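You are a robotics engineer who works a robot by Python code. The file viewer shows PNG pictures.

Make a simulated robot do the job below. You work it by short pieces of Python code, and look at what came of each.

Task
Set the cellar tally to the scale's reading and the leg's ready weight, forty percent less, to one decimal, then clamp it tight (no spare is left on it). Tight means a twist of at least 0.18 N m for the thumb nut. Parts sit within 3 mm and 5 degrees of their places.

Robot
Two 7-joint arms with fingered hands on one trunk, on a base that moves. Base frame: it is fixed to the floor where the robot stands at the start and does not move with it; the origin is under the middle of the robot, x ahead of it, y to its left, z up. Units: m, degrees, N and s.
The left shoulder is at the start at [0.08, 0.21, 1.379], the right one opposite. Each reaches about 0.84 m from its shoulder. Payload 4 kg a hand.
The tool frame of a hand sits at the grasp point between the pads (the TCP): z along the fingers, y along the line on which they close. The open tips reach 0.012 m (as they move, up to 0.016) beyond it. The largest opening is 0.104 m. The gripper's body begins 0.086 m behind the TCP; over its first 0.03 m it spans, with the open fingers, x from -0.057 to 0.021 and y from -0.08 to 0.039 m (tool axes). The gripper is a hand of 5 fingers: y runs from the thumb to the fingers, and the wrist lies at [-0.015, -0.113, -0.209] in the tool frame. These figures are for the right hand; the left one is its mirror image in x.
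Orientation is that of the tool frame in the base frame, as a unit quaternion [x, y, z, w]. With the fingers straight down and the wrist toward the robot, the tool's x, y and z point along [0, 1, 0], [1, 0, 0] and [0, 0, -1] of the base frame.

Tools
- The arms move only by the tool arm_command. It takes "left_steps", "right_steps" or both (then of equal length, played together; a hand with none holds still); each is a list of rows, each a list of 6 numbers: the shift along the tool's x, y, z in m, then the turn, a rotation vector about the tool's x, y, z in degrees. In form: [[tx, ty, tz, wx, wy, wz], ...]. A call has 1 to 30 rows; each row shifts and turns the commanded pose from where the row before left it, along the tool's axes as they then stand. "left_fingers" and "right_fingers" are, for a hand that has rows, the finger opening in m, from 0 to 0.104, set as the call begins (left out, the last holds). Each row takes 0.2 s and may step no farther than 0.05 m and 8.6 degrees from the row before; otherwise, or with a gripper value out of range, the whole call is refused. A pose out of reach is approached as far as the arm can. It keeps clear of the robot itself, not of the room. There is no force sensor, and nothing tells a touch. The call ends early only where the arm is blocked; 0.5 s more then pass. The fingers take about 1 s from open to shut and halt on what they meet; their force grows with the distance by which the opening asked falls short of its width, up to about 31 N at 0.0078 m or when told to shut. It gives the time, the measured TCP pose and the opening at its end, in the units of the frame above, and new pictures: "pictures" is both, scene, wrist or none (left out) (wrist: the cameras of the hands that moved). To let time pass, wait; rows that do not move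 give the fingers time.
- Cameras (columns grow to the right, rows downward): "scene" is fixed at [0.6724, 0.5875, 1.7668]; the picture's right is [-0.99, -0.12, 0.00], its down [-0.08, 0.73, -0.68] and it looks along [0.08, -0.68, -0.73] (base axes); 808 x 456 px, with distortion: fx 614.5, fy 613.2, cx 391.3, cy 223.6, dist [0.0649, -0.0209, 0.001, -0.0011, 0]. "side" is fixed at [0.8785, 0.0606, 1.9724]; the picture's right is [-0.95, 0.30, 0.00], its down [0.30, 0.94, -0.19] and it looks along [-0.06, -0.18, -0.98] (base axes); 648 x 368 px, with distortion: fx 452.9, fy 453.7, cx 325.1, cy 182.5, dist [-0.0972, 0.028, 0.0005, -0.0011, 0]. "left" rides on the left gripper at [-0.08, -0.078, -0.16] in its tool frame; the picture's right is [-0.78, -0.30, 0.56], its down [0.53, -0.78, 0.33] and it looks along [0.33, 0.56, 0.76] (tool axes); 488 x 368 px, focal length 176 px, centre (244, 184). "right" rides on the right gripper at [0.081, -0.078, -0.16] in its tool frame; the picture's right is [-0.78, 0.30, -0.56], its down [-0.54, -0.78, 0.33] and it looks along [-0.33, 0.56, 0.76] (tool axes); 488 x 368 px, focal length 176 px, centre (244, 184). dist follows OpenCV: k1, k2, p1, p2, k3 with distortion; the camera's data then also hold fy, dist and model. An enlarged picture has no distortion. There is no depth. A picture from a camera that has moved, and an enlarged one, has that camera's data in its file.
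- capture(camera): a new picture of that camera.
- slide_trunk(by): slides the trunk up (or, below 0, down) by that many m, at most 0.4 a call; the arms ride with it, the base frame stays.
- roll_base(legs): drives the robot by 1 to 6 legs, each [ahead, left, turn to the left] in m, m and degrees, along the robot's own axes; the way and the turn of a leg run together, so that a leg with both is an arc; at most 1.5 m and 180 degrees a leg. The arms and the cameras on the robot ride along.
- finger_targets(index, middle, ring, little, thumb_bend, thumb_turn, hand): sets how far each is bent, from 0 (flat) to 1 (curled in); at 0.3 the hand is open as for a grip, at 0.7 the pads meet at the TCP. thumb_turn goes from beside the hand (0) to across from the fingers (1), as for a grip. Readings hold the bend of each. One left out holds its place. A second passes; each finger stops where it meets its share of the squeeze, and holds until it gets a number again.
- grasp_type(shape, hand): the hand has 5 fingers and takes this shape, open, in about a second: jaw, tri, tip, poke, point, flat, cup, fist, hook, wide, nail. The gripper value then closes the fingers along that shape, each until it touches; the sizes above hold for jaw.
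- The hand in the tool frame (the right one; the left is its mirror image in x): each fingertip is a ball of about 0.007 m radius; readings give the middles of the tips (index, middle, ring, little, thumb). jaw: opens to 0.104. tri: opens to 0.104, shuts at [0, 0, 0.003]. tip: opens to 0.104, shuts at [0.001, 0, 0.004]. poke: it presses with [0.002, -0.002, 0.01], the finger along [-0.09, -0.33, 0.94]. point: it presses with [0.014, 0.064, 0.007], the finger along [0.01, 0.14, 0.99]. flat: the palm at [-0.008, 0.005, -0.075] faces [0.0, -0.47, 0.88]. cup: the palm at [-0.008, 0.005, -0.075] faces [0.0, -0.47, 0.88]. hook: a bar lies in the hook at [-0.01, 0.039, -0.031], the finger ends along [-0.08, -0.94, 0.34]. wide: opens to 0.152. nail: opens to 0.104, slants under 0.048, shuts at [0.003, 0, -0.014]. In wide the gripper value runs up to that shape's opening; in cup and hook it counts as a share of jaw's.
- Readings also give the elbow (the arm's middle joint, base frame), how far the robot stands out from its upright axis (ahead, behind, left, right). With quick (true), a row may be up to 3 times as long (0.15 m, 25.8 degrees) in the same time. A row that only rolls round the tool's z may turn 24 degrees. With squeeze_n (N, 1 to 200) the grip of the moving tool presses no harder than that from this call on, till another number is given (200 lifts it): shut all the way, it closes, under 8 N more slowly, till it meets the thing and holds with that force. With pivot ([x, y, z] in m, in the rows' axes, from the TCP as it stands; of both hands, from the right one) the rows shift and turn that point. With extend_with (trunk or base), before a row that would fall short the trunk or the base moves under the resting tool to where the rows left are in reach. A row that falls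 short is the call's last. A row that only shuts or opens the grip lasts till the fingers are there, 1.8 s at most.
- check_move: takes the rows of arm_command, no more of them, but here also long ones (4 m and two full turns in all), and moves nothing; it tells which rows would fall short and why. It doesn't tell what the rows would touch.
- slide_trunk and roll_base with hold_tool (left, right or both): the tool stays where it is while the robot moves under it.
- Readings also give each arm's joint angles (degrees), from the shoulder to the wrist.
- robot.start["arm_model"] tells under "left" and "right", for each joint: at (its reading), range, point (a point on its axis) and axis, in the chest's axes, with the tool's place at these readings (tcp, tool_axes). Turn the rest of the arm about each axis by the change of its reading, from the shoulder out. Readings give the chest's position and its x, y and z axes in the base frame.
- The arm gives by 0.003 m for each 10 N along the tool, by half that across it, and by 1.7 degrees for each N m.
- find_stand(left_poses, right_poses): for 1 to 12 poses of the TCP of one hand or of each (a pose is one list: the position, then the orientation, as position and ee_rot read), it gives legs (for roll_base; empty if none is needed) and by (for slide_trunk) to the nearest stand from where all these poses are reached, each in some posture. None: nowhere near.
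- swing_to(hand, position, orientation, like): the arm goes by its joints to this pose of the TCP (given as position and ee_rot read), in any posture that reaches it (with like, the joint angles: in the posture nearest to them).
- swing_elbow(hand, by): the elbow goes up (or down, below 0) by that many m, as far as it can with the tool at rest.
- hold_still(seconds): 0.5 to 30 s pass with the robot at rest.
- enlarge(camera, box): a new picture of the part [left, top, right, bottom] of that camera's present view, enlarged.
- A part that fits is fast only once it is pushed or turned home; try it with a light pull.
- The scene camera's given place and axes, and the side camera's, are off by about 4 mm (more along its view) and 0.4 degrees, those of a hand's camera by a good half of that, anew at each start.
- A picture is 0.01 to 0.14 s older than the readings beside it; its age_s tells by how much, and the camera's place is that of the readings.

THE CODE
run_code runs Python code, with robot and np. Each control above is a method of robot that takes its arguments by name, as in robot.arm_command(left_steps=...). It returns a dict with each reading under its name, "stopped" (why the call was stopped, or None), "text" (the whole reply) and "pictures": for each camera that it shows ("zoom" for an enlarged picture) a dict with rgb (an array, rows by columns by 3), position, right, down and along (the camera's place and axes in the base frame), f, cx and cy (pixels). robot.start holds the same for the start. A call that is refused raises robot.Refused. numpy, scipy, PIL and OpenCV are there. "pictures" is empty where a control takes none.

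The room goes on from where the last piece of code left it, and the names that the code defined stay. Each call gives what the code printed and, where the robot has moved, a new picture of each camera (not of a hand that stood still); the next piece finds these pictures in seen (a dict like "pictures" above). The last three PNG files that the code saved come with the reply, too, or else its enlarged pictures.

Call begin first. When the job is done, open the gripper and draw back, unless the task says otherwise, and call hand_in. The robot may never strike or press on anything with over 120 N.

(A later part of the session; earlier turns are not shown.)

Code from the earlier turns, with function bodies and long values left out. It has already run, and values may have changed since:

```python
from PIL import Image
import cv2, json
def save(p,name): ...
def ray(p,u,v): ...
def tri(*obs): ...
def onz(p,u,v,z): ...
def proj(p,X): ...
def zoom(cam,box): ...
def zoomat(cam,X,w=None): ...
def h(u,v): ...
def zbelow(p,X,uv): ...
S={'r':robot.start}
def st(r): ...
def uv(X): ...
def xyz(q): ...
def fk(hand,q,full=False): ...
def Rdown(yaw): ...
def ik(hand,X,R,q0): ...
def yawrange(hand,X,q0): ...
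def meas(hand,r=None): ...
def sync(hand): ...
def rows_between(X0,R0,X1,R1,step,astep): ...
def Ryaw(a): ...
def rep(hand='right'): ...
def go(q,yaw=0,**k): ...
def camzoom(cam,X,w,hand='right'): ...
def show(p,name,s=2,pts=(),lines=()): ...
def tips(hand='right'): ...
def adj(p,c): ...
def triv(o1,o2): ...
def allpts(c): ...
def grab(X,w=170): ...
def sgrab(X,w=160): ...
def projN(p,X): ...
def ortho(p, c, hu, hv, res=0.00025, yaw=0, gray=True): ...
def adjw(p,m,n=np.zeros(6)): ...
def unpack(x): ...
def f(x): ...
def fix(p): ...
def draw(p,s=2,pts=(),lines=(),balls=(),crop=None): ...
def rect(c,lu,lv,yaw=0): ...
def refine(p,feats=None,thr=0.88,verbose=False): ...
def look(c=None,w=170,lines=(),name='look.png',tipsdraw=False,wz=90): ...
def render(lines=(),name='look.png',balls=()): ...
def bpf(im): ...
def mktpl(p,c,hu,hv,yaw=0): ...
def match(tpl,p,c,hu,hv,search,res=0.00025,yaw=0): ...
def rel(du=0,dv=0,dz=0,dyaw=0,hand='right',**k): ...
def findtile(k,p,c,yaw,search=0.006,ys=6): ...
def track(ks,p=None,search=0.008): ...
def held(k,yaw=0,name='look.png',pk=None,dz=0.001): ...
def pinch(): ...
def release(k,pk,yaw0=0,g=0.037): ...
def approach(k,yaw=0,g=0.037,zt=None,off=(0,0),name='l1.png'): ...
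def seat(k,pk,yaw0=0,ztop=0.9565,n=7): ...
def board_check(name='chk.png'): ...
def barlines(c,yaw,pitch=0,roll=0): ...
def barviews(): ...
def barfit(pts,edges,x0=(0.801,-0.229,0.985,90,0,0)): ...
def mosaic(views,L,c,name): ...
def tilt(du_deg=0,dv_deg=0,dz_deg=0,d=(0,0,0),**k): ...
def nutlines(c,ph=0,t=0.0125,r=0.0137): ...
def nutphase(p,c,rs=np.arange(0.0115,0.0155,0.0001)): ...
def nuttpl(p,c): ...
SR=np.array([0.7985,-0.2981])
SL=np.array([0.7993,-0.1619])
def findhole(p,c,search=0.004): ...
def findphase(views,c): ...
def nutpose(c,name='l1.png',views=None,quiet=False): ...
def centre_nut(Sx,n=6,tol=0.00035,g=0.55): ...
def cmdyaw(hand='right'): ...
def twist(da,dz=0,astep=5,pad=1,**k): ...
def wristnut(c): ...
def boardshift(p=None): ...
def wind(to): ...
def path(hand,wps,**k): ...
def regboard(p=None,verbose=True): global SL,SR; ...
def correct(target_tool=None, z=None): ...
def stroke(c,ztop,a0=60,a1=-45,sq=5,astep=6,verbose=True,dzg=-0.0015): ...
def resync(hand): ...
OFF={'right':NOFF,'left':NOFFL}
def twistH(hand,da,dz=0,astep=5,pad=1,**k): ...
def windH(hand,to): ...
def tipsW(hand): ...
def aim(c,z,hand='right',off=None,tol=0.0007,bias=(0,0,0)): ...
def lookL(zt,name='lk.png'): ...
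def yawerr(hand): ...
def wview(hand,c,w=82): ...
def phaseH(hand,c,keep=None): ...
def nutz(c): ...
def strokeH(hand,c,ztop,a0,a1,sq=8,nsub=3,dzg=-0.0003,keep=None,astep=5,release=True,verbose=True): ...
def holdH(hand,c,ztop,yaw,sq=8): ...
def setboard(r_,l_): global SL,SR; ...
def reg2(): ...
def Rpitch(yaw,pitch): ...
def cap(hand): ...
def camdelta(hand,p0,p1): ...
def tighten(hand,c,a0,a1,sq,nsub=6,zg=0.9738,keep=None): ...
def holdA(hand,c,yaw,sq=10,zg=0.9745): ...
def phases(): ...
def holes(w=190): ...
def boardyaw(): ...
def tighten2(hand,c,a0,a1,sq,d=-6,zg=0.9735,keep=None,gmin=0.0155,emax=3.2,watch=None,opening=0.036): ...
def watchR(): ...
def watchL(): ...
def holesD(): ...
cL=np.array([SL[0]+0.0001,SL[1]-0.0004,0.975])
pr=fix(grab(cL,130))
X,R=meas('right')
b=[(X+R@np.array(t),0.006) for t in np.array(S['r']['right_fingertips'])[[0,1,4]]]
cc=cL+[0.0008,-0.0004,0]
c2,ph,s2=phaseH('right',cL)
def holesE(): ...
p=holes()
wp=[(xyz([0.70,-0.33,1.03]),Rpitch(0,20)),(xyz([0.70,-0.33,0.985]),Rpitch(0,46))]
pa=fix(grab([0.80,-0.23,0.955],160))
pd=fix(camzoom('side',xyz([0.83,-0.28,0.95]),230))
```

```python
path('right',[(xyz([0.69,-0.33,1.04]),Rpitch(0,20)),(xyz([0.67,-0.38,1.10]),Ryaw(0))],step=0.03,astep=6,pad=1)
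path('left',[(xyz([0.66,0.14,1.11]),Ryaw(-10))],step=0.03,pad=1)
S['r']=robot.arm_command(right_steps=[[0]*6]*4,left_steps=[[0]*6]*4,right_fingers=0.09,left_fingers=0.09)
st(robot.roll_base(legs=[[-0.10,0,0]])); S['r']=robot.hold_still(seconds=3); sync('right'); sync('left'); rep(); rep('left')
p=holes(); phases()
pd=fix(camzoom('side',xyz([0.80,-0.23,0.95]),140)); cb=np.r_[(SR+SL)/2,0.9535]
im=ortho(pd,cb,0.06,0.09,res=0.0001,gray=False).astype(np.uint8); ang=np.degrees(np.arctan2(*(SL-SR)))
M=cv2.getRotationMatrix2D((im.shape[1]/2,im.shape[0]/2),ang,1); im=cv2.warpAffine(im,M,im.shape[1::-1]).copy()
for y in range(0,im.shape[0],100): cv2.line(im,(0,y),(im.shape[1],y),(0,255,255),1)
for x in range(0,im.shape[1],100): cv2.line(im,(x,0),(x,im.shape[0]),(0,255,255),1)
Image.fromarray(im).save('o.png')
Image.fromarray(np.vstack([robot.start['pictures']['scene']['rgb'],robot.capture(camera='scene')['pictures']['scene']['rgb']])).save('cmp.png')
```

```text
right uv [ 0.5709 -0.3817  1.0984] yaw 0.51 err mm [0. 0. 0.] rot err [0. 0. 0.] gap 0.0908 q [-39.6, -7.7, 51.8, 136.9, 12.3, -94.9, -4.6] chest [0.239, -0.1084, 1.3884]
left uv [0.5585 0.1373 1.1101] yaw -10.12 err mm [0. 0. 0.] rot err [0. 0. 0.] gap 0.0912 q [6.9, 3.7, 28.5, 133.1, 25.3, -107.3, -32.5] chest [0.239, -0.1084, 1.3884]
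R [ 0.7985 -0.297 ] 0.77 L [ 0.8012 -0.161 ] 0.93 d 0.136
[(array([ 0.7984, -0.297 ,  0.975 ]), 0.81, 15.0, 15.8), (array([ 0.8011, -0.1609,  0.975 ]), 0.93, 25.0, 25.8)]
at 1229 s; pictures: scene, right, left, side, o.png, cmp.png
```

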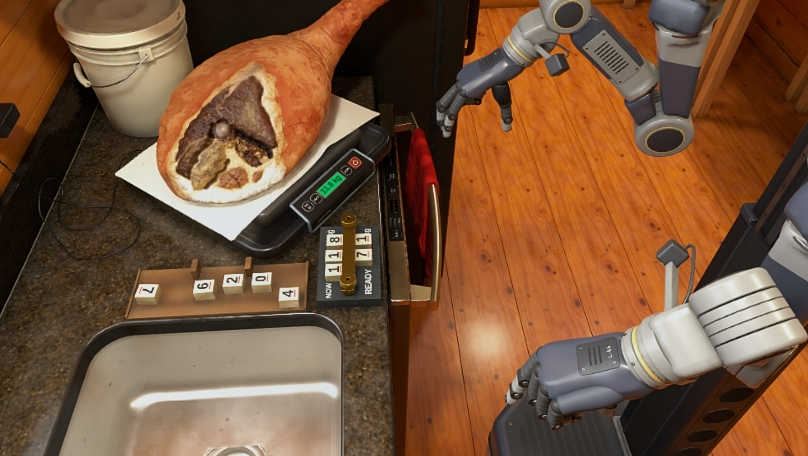

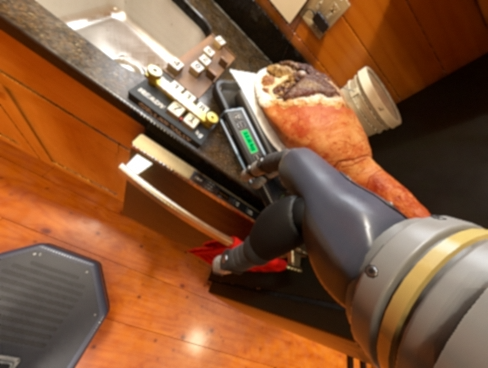

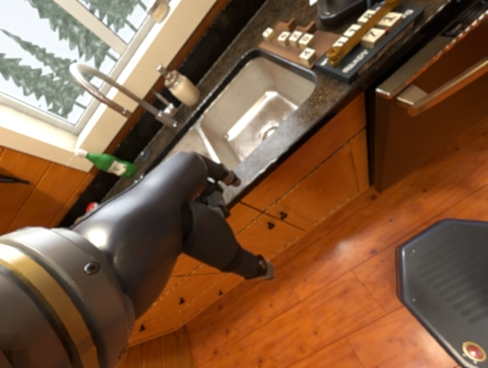

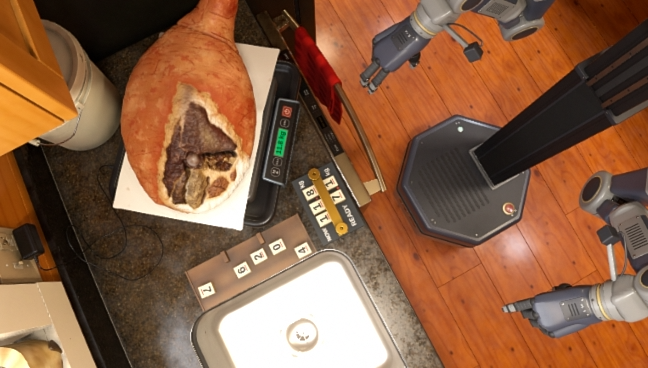

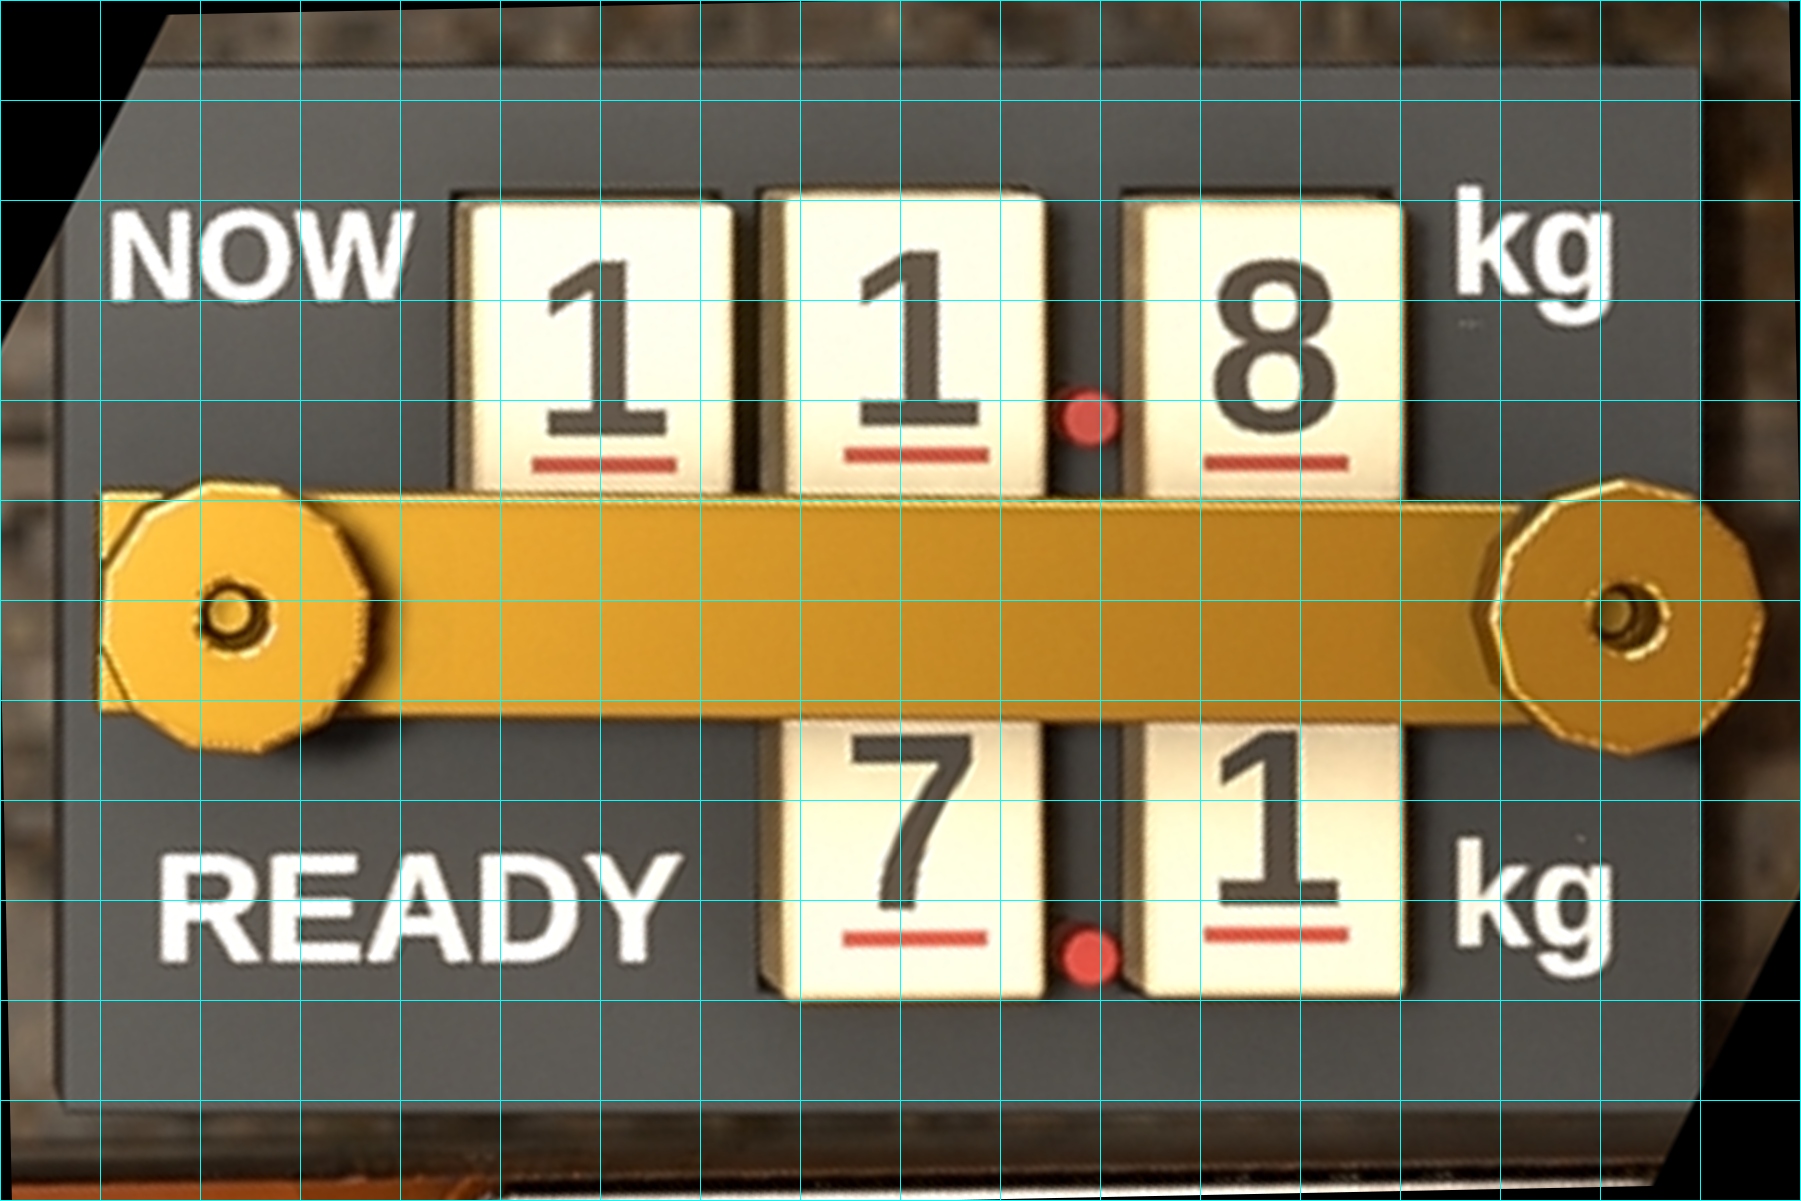

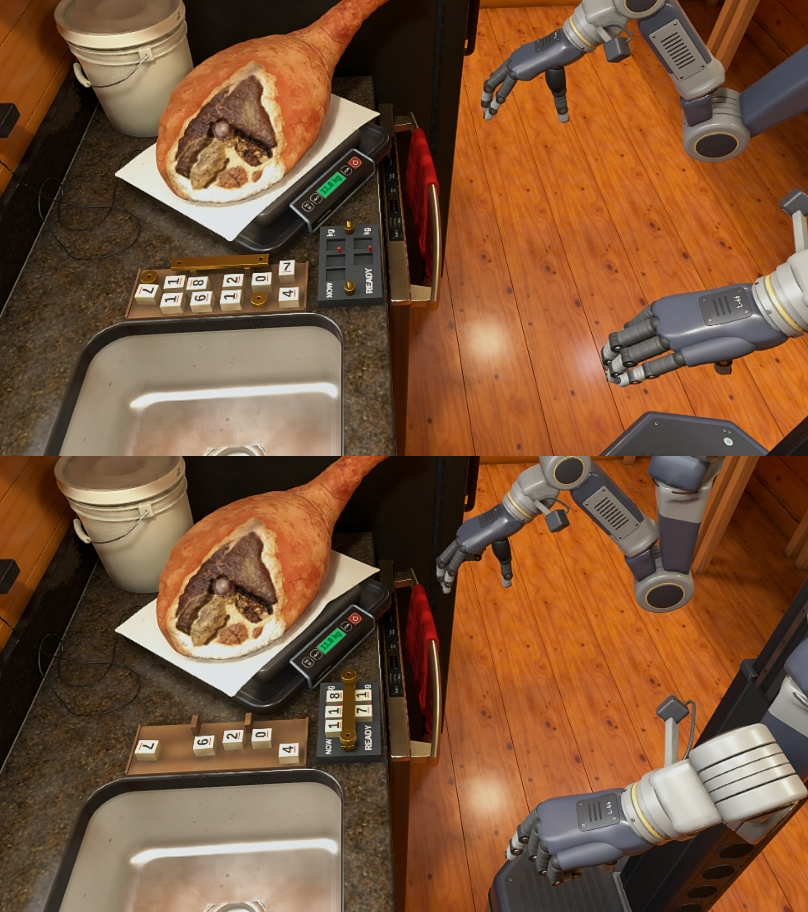

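Request:
hand_in()

```text
Handed in.
```

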